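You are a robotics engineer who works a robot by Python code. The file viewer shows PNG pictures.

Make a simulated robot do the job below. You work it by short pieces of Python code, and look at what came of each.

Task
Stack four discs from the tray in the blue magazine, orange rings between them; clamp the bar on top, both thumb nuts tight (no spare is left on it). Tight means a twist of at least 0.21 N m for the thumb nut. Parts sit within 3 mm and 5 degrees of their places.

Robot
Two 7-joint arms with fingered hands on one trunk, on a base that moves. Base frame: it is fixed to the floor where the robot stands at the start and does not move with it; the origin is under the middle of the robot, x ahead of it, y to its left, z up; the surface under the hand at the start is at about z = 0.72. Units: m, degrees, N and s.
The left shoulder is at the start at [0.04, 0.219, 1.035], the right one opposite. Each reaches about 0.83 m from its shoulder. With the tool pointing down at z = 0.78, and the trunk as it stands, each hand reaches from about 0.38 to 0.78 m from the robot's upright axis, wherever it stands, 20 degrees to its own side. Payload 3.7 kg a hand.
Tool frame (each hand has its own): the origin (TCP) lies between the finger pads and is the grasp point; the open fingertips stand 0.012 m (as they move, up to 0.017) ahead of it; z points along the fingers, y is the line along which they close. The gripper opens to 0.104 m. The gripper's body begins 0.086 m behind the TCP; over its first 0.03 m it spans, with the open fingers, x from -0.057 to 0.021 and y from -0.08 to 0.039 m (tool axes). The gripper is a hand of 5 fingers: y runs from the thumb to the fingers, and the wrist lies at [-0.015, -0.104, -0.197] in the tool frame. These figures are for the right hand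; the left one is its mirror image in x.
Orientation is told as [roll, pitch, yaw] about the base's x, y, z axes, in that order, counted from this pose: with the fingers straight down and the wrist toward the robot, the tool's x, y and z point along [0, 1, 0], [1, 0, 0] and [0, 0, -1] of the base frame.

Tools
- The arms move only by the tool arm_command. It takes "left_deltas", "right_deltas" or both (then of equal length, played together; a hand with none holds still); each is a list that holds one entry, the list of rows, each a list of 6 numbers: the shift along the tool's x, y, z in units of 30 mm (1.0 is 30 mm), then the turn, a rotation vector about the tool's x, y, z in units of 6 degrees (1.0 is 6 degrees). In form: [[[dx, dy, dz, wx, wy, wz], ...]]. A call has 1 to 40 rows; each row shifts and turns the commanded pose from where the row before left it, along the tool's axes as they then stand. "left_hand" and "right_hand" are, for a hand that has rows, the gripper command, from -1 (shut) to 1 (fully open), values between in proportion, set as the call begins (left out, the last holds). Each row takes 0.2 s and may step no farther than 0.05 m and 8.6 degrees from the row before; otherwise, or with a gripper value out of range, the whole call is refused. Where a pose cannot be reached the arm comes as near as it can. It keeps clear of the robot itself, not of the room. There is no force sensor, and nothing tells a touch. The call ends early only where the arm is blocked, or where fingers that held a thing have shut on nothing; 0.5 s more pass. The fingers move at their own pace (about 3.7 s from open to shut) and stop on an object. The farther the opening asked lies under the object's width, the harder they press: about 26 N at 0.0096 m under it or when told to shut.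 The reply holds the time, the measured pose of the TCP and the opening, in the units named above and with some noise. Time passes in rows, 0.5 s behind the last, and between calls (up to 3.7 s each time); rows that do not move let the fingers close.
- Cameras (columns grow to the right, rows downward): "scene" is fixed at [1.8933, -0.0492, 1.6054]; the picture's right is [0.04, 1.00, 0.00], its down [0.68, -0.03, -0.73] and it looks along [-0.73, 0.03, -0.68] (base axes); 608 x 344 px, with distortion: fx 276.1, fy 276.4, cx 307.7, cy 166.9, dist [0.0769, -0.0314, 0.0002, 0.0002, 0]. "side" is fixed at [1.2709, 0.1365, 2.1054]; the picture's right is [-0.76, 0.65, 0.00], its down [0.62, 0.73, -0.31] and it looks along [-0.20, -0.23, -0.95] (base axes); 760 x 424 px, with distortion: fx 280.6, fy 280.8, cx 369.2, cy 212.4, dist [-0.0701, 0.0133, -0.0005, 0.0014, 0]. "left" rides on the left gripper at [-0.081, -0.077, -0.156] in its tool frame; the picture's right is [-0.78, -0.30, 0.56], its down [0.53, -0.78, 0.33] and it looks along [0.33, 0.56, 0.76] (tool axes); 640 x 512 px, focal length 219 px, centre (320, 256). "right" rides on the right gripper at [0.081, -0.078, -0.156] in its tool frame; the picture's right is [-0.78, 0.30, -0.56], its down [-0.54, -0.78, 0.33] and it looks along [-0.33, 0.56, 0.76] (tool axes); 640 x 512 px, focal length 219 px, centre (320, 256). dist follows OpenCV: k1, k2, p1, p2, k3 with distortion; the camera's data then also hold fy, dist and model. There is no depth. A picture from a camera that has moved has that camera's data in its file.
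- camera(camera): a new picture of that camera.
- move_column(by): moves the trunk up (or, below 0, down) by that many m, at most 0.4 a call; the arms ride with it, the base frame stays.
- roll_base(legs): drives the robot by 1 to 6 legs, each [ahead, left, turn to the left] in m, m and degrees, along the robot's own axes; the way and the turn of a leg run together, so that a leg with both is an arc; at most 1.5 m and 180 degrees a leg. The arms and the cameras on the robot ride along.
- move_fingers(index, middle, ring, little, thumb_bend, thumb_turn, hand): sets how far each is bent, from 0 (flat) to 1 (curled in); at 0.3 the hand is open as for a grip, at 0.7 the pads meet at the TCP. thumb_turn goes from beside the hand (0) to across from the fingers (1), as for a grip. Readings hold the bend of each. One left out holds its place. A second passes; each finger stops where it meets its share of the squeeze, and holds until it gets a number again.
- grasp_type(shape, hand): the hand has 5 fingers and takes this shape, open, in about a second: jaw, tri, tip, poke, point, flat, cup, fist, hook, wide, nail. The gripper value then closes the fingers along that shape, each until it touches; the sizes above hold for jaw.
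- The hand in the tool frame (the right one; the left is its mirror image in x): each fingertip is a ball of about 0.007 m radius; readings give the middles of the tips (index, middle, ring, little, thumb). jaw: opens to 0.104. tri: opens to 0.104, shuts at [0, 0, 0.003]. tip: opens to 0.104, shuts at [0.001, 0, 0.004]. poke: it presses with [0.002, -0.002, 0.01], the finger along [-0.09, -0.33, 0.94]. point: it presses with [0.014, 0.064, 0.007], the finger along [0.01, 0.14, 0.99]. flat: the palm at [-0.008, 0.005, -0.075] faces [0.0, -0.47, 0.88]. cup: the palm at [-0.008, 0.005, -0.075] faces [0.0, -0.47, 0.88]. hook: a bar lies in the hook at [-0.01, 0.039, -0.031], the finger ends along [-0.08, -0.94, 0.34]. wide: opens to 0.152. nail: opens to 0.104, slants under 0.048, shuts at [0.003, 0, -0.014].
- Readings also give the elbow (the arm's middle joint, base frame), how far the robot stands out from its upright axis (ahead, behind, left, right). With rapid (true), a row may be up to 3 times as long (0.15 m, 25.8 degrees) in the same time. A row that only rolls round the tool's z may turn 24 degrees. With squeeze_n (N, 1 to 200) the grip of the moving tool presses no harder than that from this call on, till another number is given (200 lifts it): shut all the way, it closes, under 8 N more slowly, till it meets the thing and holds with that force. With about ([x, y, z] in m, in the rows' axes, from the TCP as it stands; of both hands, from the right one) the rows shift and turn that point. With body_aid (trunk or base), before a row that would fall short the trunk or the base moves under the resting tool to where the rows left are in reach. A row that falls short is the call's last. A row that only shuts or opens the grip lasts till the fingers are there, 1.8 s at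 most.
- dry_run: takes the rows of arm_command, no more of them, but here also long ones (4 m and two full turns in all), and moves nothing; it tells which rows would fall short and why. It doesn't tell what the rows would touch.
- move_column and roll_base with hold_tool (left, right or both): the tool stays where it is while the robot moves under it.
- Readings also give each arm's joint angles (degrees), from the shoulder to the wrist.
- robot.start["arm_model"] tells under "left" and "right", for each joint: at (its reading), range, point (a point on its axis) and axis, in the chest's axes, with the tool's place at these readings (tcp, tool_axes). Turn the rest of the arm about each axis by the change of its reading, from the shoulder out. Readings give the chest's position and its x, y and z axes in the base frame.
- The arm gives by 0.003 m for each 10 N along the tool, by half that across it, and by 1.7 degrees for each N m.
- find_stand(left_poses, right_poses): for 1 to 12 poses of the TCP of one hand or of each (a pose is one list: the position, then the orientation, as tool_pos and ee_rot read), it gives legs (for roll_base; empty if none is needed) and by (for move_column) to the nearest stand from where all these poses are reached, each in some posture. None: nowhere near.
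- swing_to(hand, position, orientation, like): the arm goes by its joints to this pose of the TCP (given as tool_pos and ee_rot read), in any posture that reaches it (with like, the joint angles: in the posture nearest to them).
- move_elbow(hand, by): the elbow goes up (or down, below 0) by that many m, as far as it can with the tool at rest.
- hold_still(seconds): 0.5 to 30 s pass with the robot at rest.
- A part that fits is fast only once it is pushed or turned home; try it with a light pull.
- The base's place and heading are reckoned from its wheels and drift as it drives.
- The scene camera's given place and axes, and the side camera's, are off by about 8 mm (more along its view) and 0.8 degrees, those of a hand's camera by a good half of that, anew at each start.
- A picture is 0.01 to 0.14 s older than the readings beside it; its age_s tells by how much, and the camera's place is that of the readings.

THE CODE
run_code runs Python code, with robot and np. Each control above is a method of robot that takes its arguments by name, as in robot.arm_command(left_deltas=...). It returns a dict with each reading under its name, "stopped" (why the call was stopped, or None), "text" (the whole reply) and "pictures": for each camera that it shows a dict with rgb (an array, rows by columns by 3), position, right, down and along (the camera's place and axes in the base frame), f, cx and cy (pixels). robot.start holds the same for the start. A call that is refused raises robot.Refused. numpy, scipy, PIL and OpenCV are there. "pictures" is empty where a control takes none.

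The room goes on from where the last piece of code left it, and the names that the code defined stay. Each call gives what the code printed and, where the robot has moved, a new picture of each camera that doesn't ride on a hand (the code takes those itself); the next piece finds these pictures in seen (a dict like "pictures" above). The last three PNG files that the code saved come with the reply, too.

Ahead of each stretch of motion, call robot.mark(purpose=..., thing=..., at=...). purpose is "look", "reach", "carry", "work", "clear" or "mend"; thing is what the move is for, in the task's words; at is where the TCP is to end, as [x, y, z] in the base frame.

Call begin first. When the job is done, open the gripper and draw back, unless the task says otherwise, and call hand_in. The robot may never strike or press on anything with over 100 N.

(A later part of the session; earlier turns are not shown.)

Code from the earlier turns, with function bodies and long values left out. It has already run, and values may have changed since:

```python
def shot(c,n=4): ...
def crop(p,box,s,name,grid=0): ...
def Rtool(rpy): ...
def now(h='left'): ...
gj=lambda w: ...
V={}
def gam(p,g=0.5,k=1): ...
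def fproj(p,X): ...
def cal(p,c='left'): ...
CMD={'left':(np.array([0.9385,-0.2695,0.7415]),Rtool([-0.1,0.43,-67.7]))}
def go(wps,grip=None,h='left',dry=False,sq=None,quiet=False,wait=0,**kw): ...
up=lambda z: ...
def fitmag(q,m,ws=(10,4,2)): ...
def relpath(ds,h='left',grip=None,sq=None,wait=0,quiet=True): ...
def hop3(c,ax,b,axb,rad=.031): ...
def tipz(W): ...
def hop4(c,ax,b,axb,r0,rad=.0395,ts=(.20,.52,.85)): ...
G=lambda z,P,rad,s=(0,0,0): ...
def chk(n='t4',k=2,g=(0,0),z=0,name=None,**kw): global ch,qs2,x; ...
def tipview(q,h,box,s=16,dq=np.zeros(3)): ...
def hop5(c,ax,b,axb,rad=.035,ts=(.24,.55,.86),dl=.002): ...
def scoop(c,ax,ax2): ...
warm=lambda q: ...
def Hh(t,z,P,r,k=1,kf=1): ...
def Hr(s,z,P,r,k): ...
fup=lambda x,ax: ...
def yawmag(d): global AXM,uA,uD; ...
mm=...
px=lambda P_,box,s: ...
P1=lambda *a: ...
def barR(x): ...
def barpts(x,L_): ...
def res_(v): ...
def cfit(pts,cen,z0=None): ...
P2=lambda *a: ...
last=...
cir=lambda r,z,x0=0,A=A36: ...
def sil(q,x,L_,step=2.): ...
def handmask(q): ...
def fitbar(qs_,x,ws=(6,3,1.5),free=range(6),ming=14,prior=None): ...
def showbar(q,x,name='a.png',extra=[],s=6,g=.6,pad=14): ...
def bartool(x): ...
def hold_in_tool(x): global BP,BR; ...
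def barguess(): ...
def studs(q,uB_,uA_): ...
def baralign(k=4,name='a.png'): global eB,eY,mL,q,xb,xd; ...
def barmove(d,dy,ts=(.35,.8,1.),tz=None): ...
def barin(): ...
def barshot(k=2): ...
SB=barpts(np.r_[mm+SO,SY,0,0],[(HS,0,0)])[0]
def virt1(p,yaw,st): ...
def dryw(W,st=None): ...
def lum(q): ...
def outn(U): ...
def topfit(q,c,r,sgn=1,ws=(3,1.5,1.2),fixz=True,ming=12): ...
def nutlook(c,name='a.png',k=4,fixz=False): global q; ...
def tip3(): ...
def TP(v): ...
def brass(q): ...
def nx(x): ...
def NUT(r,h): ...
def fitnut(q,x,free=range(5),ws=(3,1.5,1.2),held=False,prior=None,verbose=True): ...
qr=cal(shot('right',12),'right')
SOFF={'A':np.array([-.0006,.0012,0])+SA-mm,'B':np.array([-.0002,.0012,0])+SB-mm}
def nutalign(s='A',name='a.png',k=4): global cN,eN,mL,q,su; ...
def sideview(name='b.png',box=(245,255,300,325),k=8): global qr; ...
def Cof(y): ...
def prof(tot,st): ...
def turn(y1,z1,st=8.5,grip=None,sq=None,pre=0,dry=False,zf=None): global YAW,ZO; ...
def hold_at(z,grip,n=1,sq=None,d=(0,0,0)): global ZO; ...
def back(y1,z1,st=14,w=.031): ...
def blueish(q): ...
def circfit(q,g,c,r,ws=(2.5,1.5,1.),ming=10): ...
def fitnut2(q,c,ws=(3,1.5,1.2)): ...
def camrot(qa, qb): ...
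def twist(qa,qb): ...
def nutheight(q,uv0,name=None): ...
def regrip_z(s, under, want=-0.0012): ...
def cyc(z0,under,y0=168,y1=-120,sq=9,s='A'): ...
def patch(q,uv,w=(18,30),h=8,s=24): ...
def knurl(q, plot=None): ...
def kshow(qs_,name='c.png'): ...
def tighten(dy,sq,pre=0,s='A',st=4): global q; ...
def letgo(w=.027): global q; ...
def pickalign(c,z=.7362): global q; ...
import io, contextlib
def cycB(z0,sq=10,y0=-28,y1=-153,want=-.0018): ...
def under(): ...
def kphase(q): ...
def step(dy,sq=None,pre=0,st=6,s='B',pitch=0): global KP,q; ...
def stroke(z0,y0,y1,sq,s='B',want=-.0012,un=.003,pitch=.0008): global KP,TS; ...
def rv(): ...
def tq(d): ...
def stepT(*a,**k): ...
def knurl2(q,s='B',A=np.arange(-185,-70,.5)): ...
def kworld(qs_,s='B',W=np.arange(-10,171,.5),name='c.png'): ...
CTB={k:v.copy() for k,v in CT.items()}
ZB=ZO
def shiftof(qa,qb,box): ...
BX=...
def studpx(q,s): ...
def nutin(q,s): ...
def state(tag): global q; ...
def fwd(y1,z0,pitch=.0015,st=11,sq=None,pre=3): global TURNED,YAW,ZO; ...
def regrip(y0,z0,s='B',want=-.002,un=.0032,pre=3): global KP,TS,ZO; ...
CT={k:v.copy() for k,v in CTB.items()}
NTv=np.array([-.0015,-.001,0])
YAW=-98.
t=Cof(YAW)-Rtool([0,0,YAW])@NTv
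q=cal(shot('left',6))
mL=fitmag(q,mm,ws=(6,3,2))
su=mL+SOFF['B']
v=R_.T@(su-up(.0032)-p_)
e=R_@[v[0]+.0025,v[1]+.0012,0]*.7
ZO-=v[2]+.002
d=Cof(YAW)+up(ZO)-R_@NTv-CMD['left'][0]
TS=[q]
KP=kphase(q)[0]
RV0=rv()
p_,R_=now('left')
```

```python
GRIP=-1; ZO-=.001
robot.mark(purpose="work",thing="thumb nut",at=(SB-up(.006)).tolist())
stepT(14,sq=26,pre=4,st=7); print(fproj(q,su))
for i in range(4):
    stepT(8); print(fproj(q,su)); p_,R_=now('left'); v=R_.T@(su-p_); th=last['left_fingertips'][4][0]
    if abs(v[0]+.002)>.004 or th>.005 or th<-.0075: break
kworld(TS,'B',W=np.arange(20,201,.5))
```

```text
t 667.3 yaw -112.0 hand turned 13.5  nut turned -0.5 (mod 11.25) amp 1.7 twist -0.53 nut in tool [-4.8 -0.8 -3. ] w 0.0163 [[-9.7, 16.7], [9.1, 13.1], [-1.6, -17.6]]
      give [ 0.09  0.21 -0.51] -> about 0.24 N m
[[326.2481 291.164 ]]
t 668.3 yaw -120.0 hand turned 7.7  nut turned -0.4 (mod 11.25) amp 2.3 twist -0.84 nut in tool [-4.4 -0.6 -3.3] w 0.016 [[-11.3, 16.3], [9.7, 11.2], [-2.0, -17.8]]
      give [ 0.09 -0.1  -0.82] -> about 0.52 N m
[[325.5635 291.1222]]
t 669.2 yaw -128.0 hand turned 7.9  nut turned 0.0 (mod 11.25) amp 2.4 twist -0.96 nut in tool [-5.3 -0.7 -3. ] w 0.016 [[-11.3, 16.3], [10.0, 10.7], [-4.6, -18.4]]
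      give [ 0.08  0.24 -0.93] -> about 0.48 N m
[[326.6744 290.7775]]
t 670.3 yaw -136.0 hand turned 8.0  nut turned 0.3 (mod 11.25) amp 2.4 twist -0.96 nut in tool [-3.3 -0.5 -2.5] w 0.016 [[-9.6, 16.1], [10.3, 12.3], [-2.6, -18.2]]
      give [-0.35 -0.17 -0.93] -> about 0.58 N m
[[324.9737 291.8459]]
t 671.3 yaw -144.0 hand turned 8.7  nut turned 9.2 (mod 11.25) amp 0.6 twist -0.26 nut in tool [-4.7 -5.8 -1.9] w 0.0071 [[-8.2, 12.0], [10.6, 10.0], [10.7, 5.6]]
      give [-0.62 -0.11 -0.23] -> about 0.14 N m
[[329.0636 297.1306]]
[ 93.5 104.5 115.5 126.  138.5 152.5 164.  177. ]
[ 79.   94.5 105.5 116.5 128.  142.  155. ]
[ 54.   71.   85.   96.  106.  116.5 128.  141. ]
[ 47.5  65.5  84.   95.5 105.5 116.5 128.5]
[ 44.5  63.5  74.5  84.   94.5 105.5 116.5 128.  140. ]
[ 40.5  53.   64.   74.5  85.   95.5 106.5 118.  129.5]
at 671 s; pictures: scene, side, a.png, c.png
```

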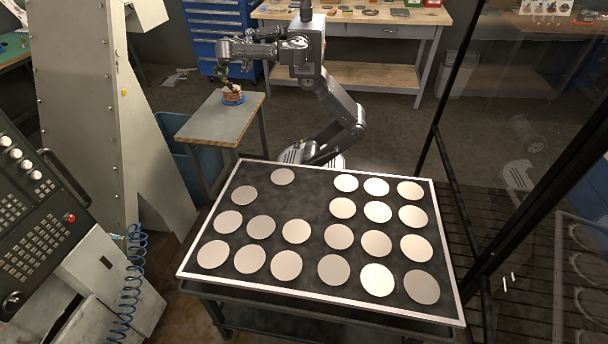

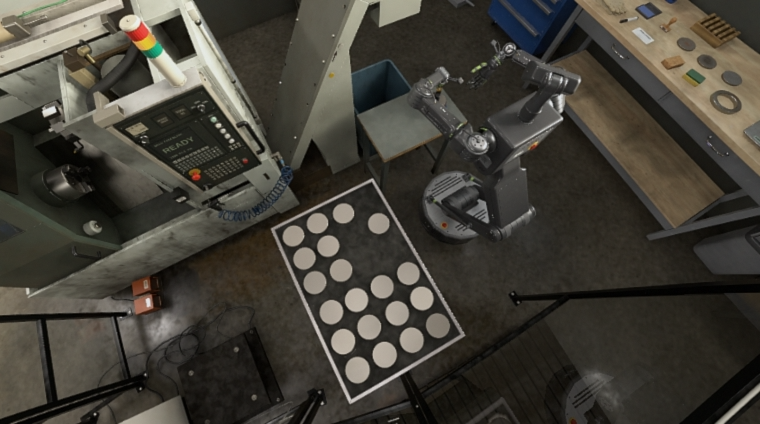

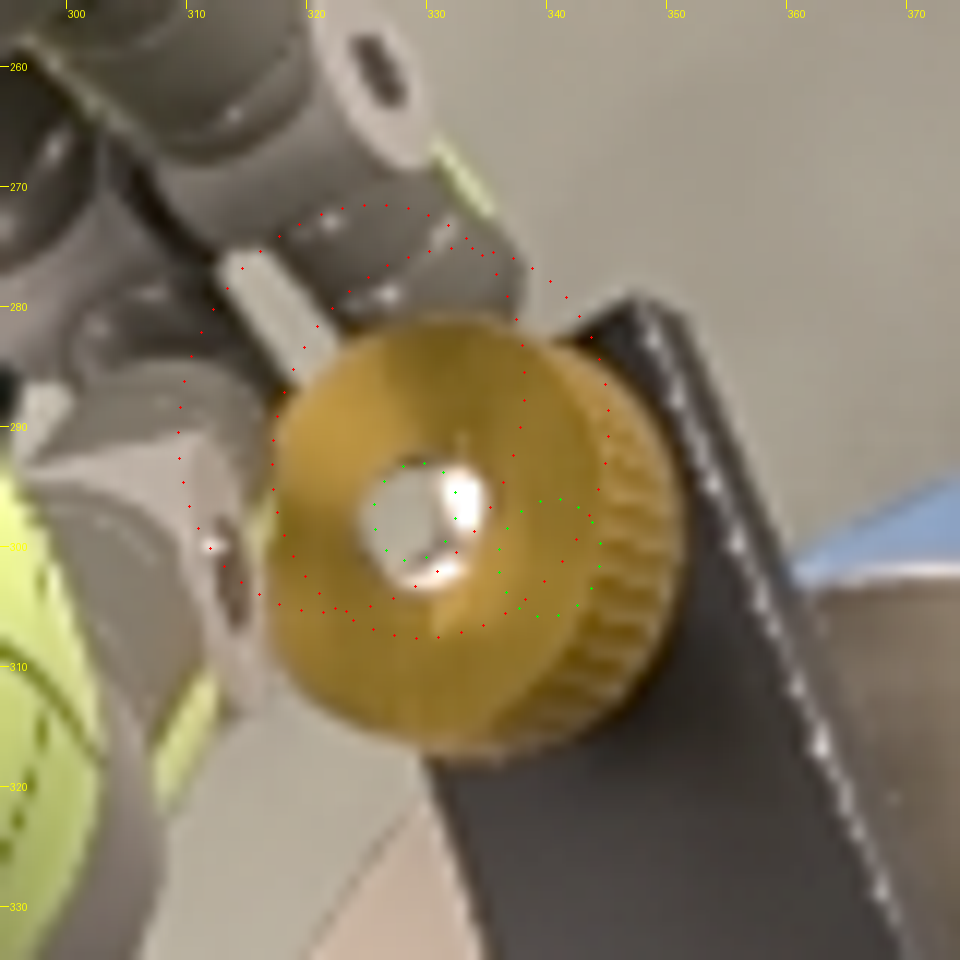

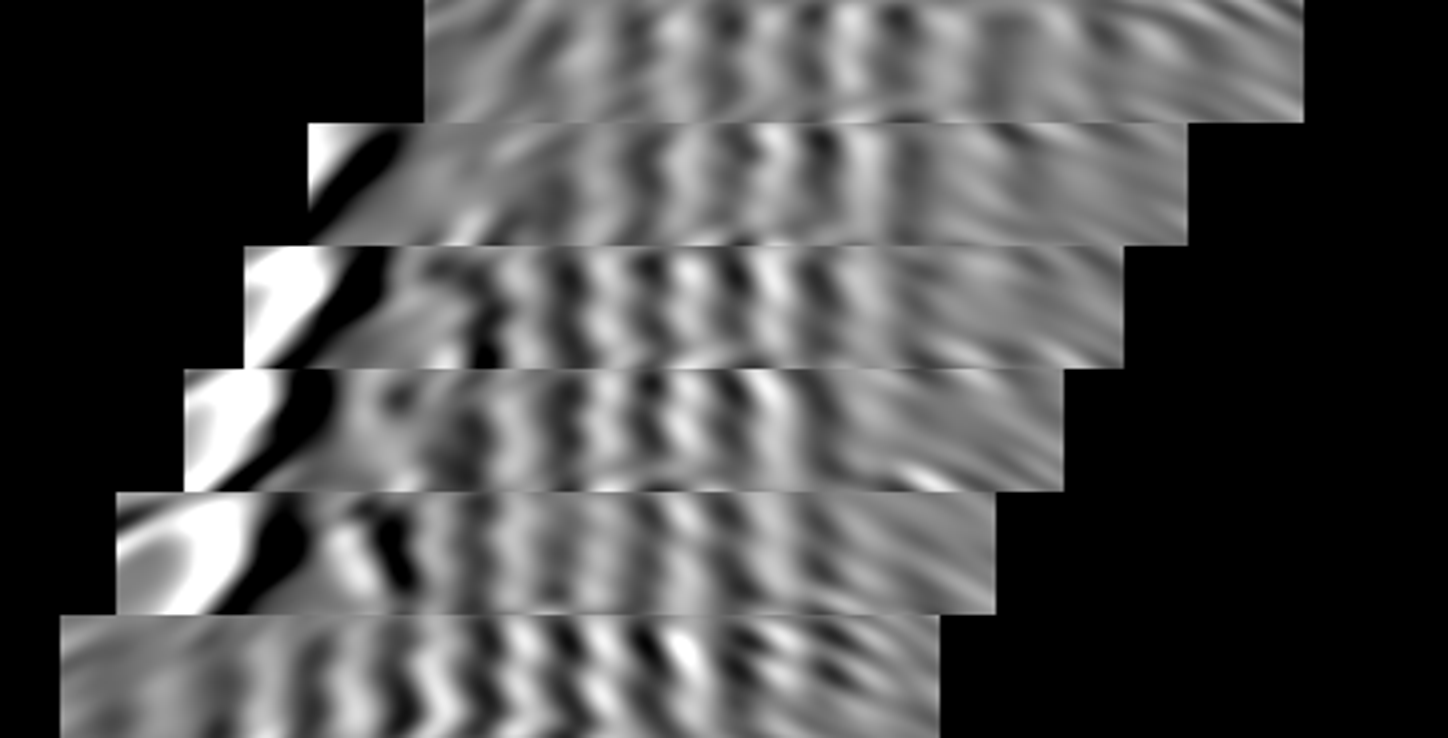

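```python
V['B_end']=q
p0,R_=CMD['left']; ex,ey=R_[:,0],R_[:,1]; d=.014*ex+.005*ey
end=np.array([.40,-.42,.97])
W=[np.r_[(p0+d)[:2],.895,-142],np.r_[end,-110]]
robot.mark(purpose="clear",thing="thumb nut",at=end.tolist())
relpath([d*.9+up(.001),d+up(.004),d+up(.014),d+up(.03)],grip=gj(.036))
q=cal(shot('left',8)); V['B_after2']=q; kworld([V['B_after'],V['B_end'],q],'B')
go(W,dry=True,rad=.03)
go(W,rad=.03,grip=1,sq=200)
q=cal(shot('left',8)); V['final']=q; qr=cal(shot('right',8),'right'); V['finalR']=qr
mL=fitmag(q,mm,ws=(6,3,2)); uv=fproj(q,[mL+up(.045)])[0].round().astype(int); crop(gam(q,.7),(uv[0]-70,uv[1]-65,uv[0]+70,uv[1]+65),8,'a.png',10)
sideview(box=(230,208,330,318))
```

```text
!! left joints allow a turn about the tool's z of [0.0, -120.0]
  rows 4 err mm [-0.9  0.1  1.8] deg(tool) [ 0.02 -0.1  -0.12] w 0.0372
[ 30.5  42.5  54.5  65.   75.5  86.   97.  107.5 118.5]
[ 40.5  53.   64.   74.5  85.   95.5 106.5 118.  129.5]
[ 41.5  53.5  65.   75.5  85.5  96.5 107.5 119.  129.5]
9 every row is in reach
left fingertips at the last pose, as now bent (base frame): [[0.385, -0.442, 0.969], [0.4, -0.446, 0.969], [0.427, -0.422, 1.029], [0.439, -0.425, 1.035], [0.41, -0.394, 0.97]]
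t 674.8 stop None pos [0.4008, -0.4188, 0.9738] rot [0.2, -0.2, -109.6] w 0.1038 q [122.3, 41.2, -115.0, 126.6, -110.0, 62.7, -100.5] el [0.7304, -0.2773, 1.2455]
  cam-derived [ 0.3988 -0.4193  0.9753] [   0.26   -0.13 -109.66] bend [0.3, 0.3, 0.95, 0.96, 0.3, 0.97]
  tips [[-0.0096, 0.0577, 0.0023], [0.0085, 0.0586, 0.0033], [0.0249, -0.0073, -0.0552], [0.0371, -0.0082, -0.0614], [-0.0003, -0.0599, 0.003]]
  !! left joints allow a turn about the tool's z of [40.0, -310.0]
  rows 9 err mm [-1.2  0.7  5.3] deg(tool) [-0.13  0.26 -0.34] w 0.1038
   mag [ 0.2776 -0.4655  0.7398] 79 0.13
at 675 s; pictures: scene, side, c.png, a.png, b.png
```

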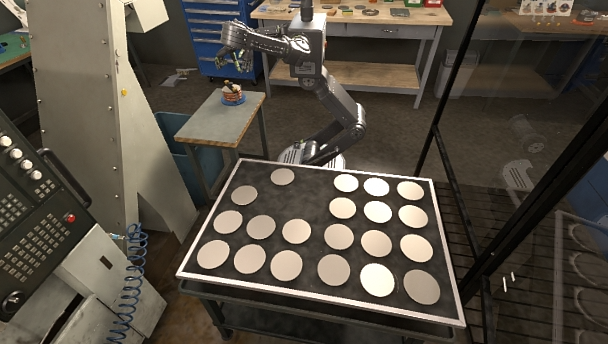

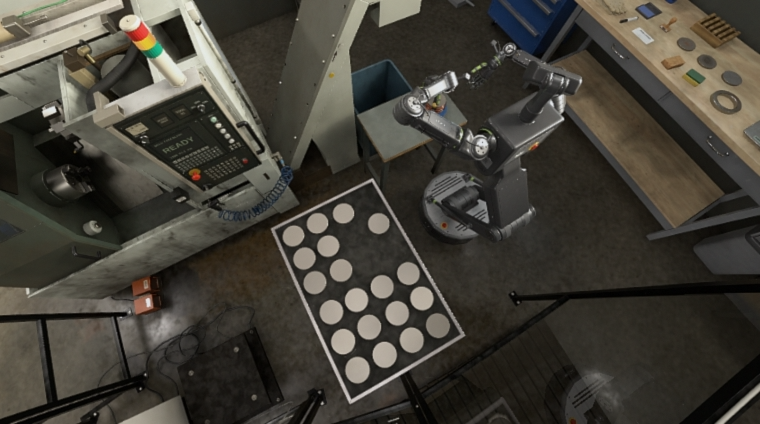

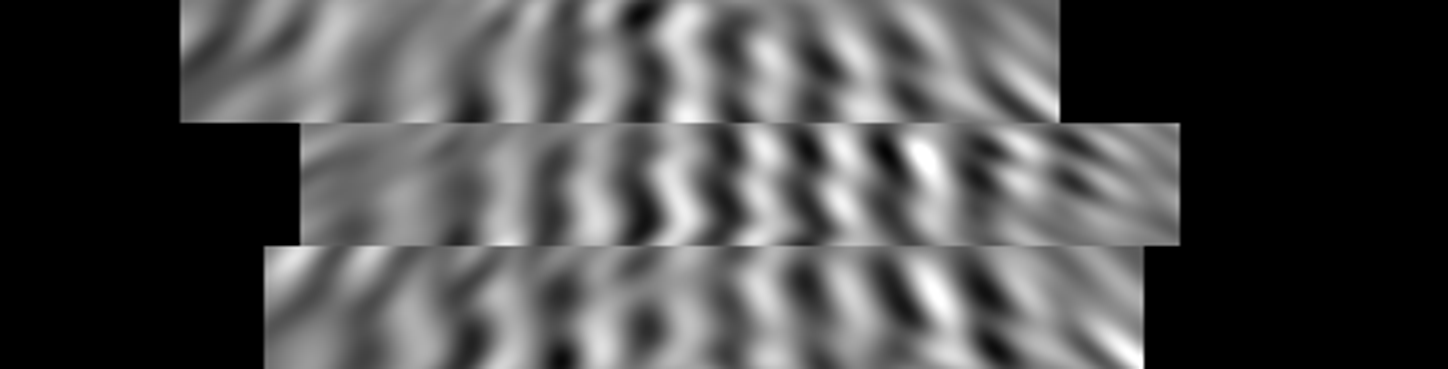

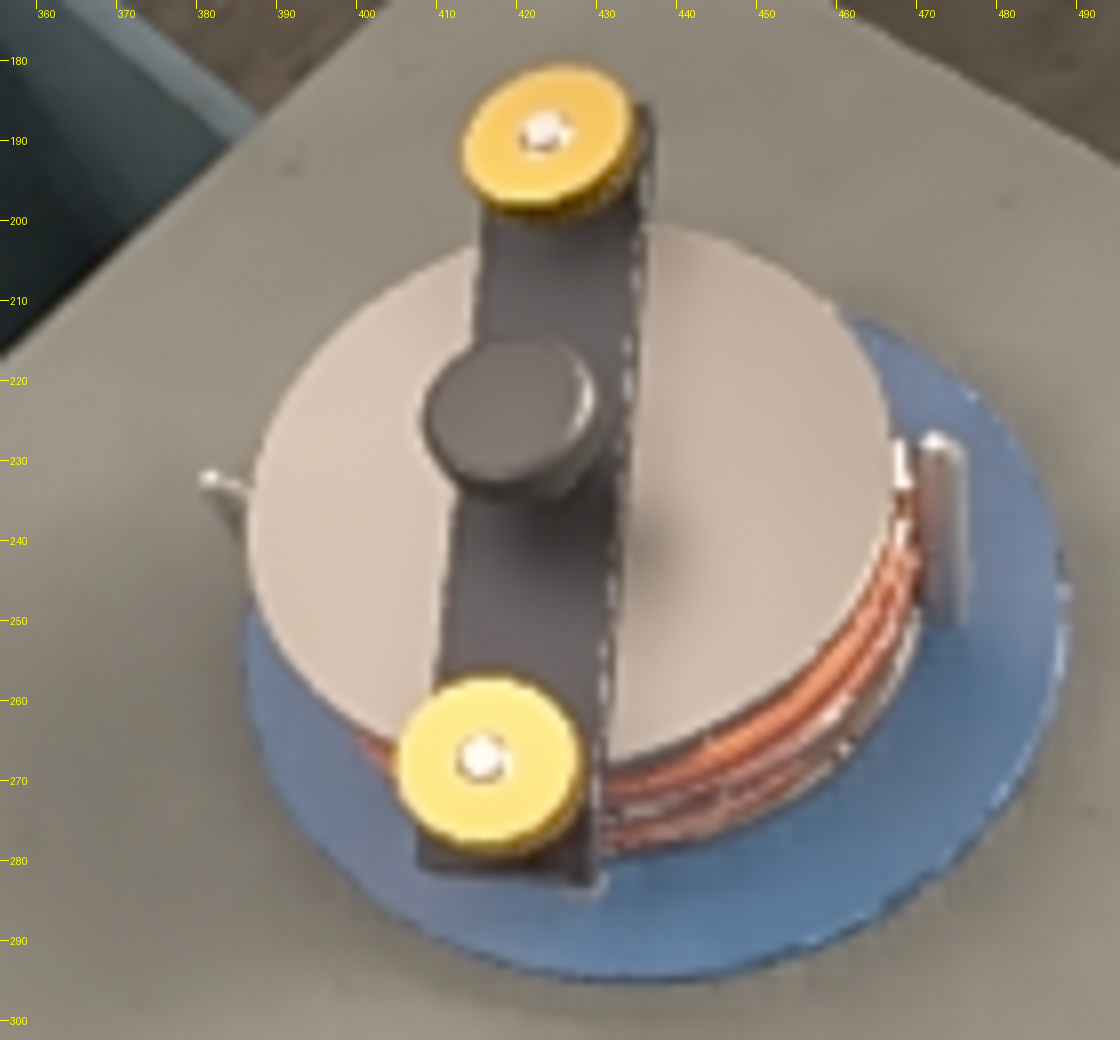

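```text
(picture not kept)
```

```python
from PIL import Image
ims={}
for c in ['left','right','scene','side']:
    r=robot.camera(camera=c)
    ims[c]=r['pictures'][c]
print(r['text'][:1500])
Image.fromarray(np.asarray(ims['left']['rgb']).astype('uint8')).resize((1280,1024),Image.LANCZOS).save('chk_left.png')
Image.fromarray(np.asarray(ims['right']['rgb']).astype('uint8')).resize((1280,1024),Image.LANCZOS).save('chk_right.png')
a=Image.fromarray(np.asarray(ims['scene']['rgb']).astype('uint8')).resize((1216,688),Image.LANCZOS)
b=Image.fromarray(np.asarray(ims['side']['rgb']).astype('uint8')).resize((1520,848),Image.LANCZOS)
c=Image.new('RGB',(1520,688+848)); c.paste(a,(0,0)); c.paste(b,(0,688)); c.save('chk_fixed.png')
```

```text
taken
at 675 s; pictures: chk_left.png, chk_right.png, chk_fixed.png
```

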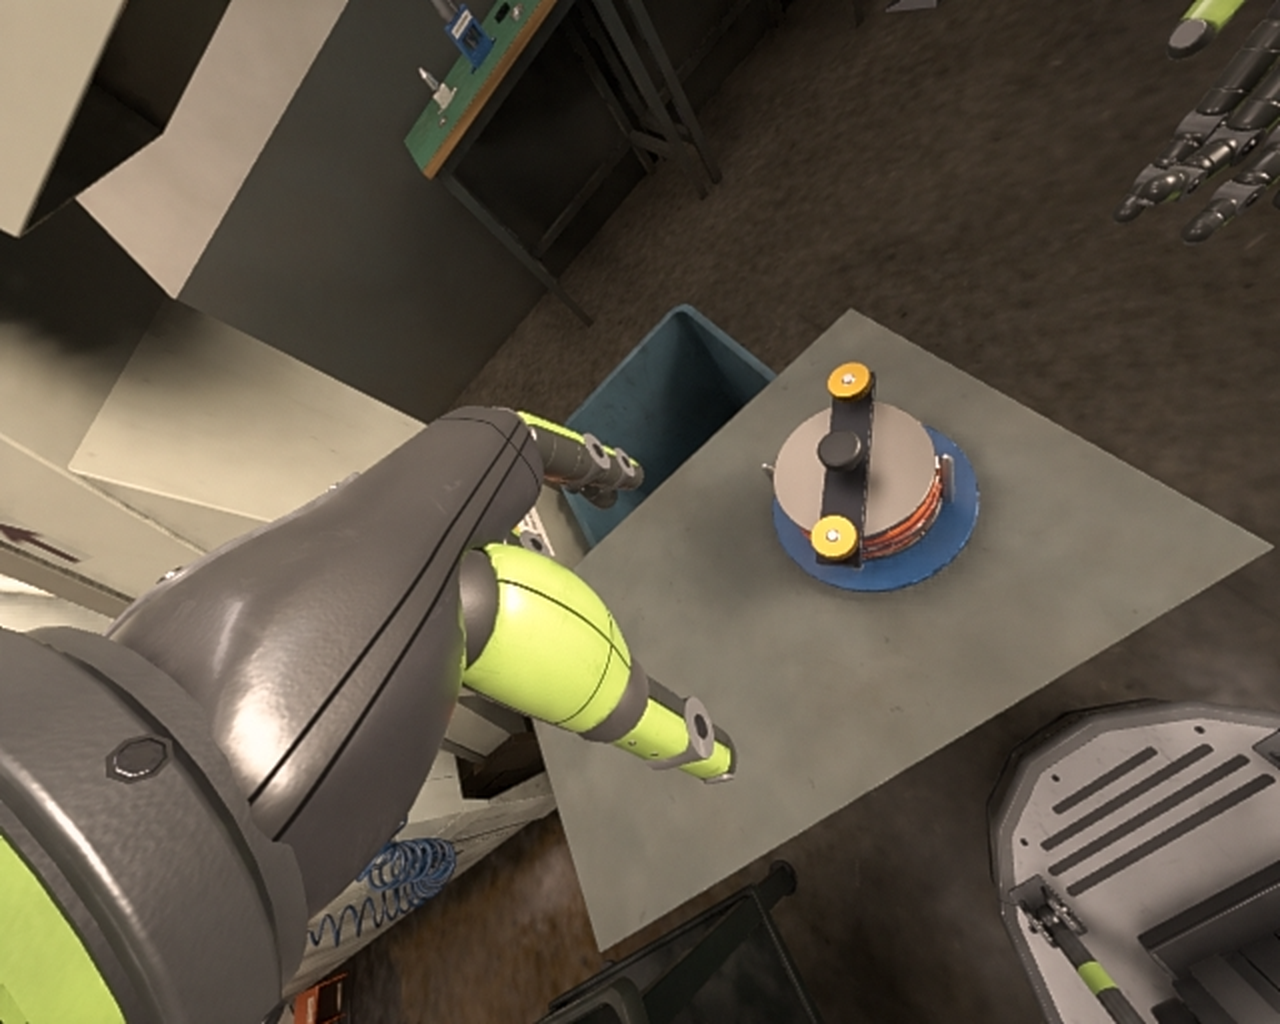

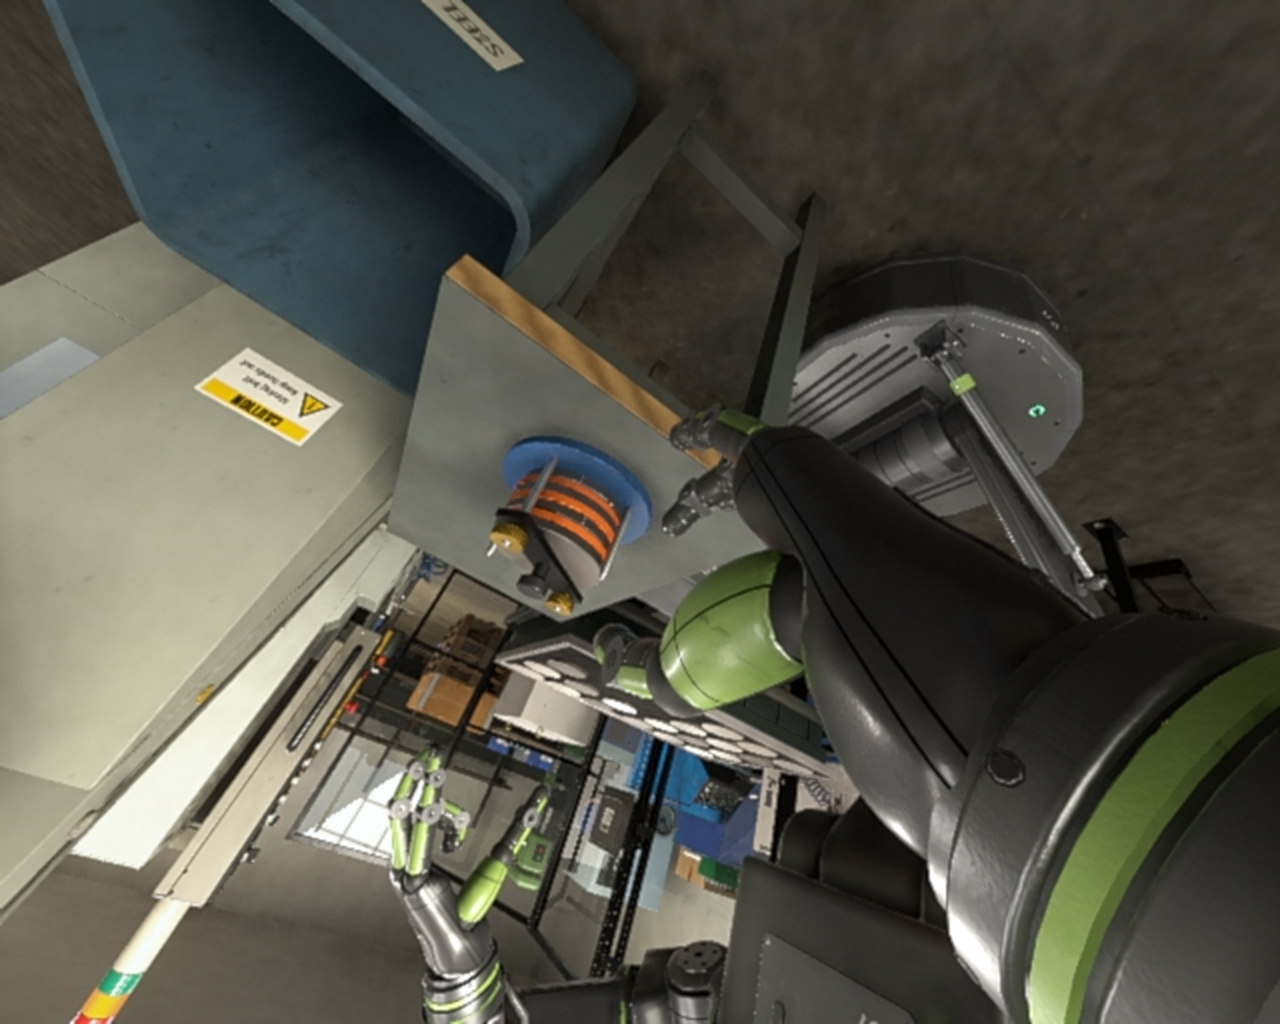

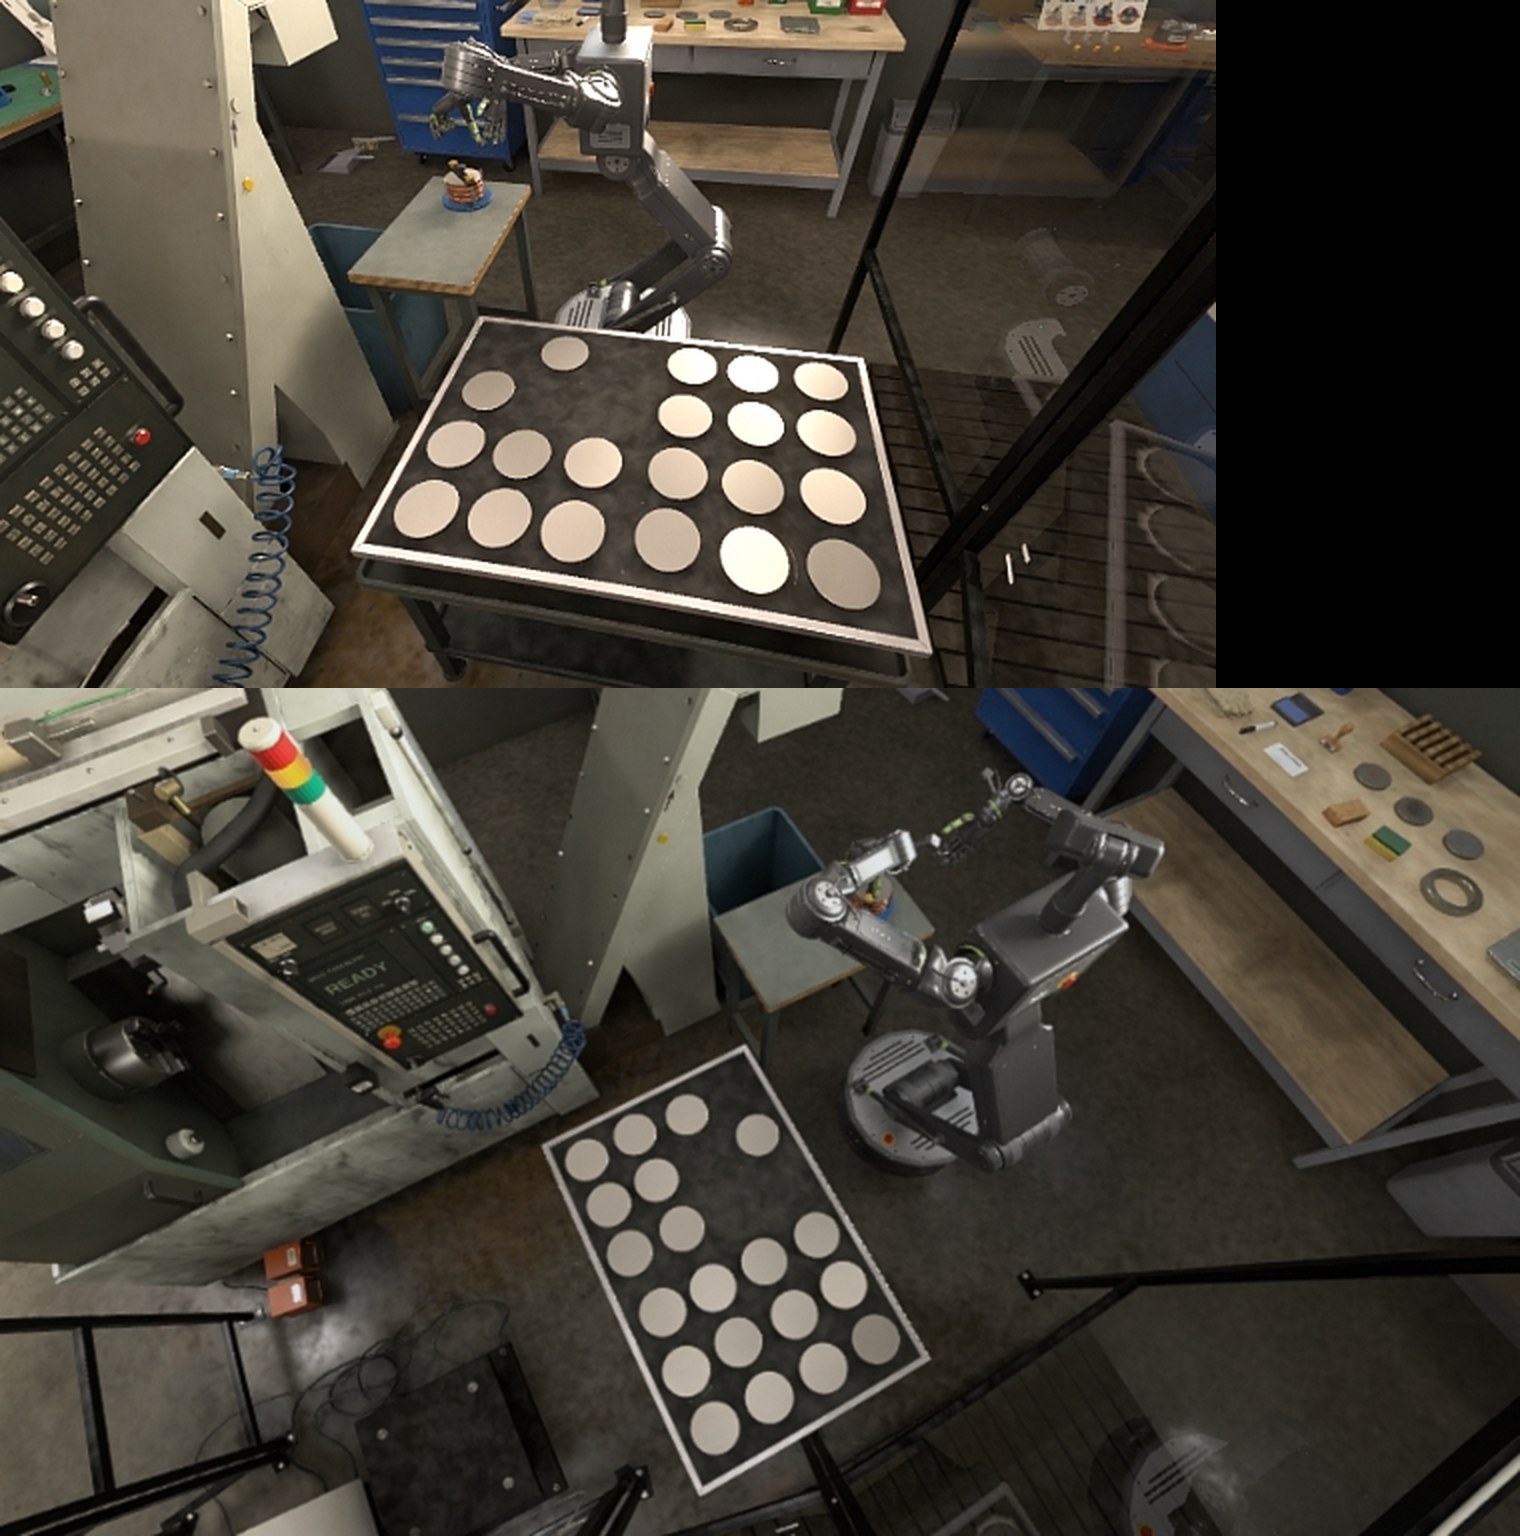

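Request:
hand_in()

```text
Handed in.
```

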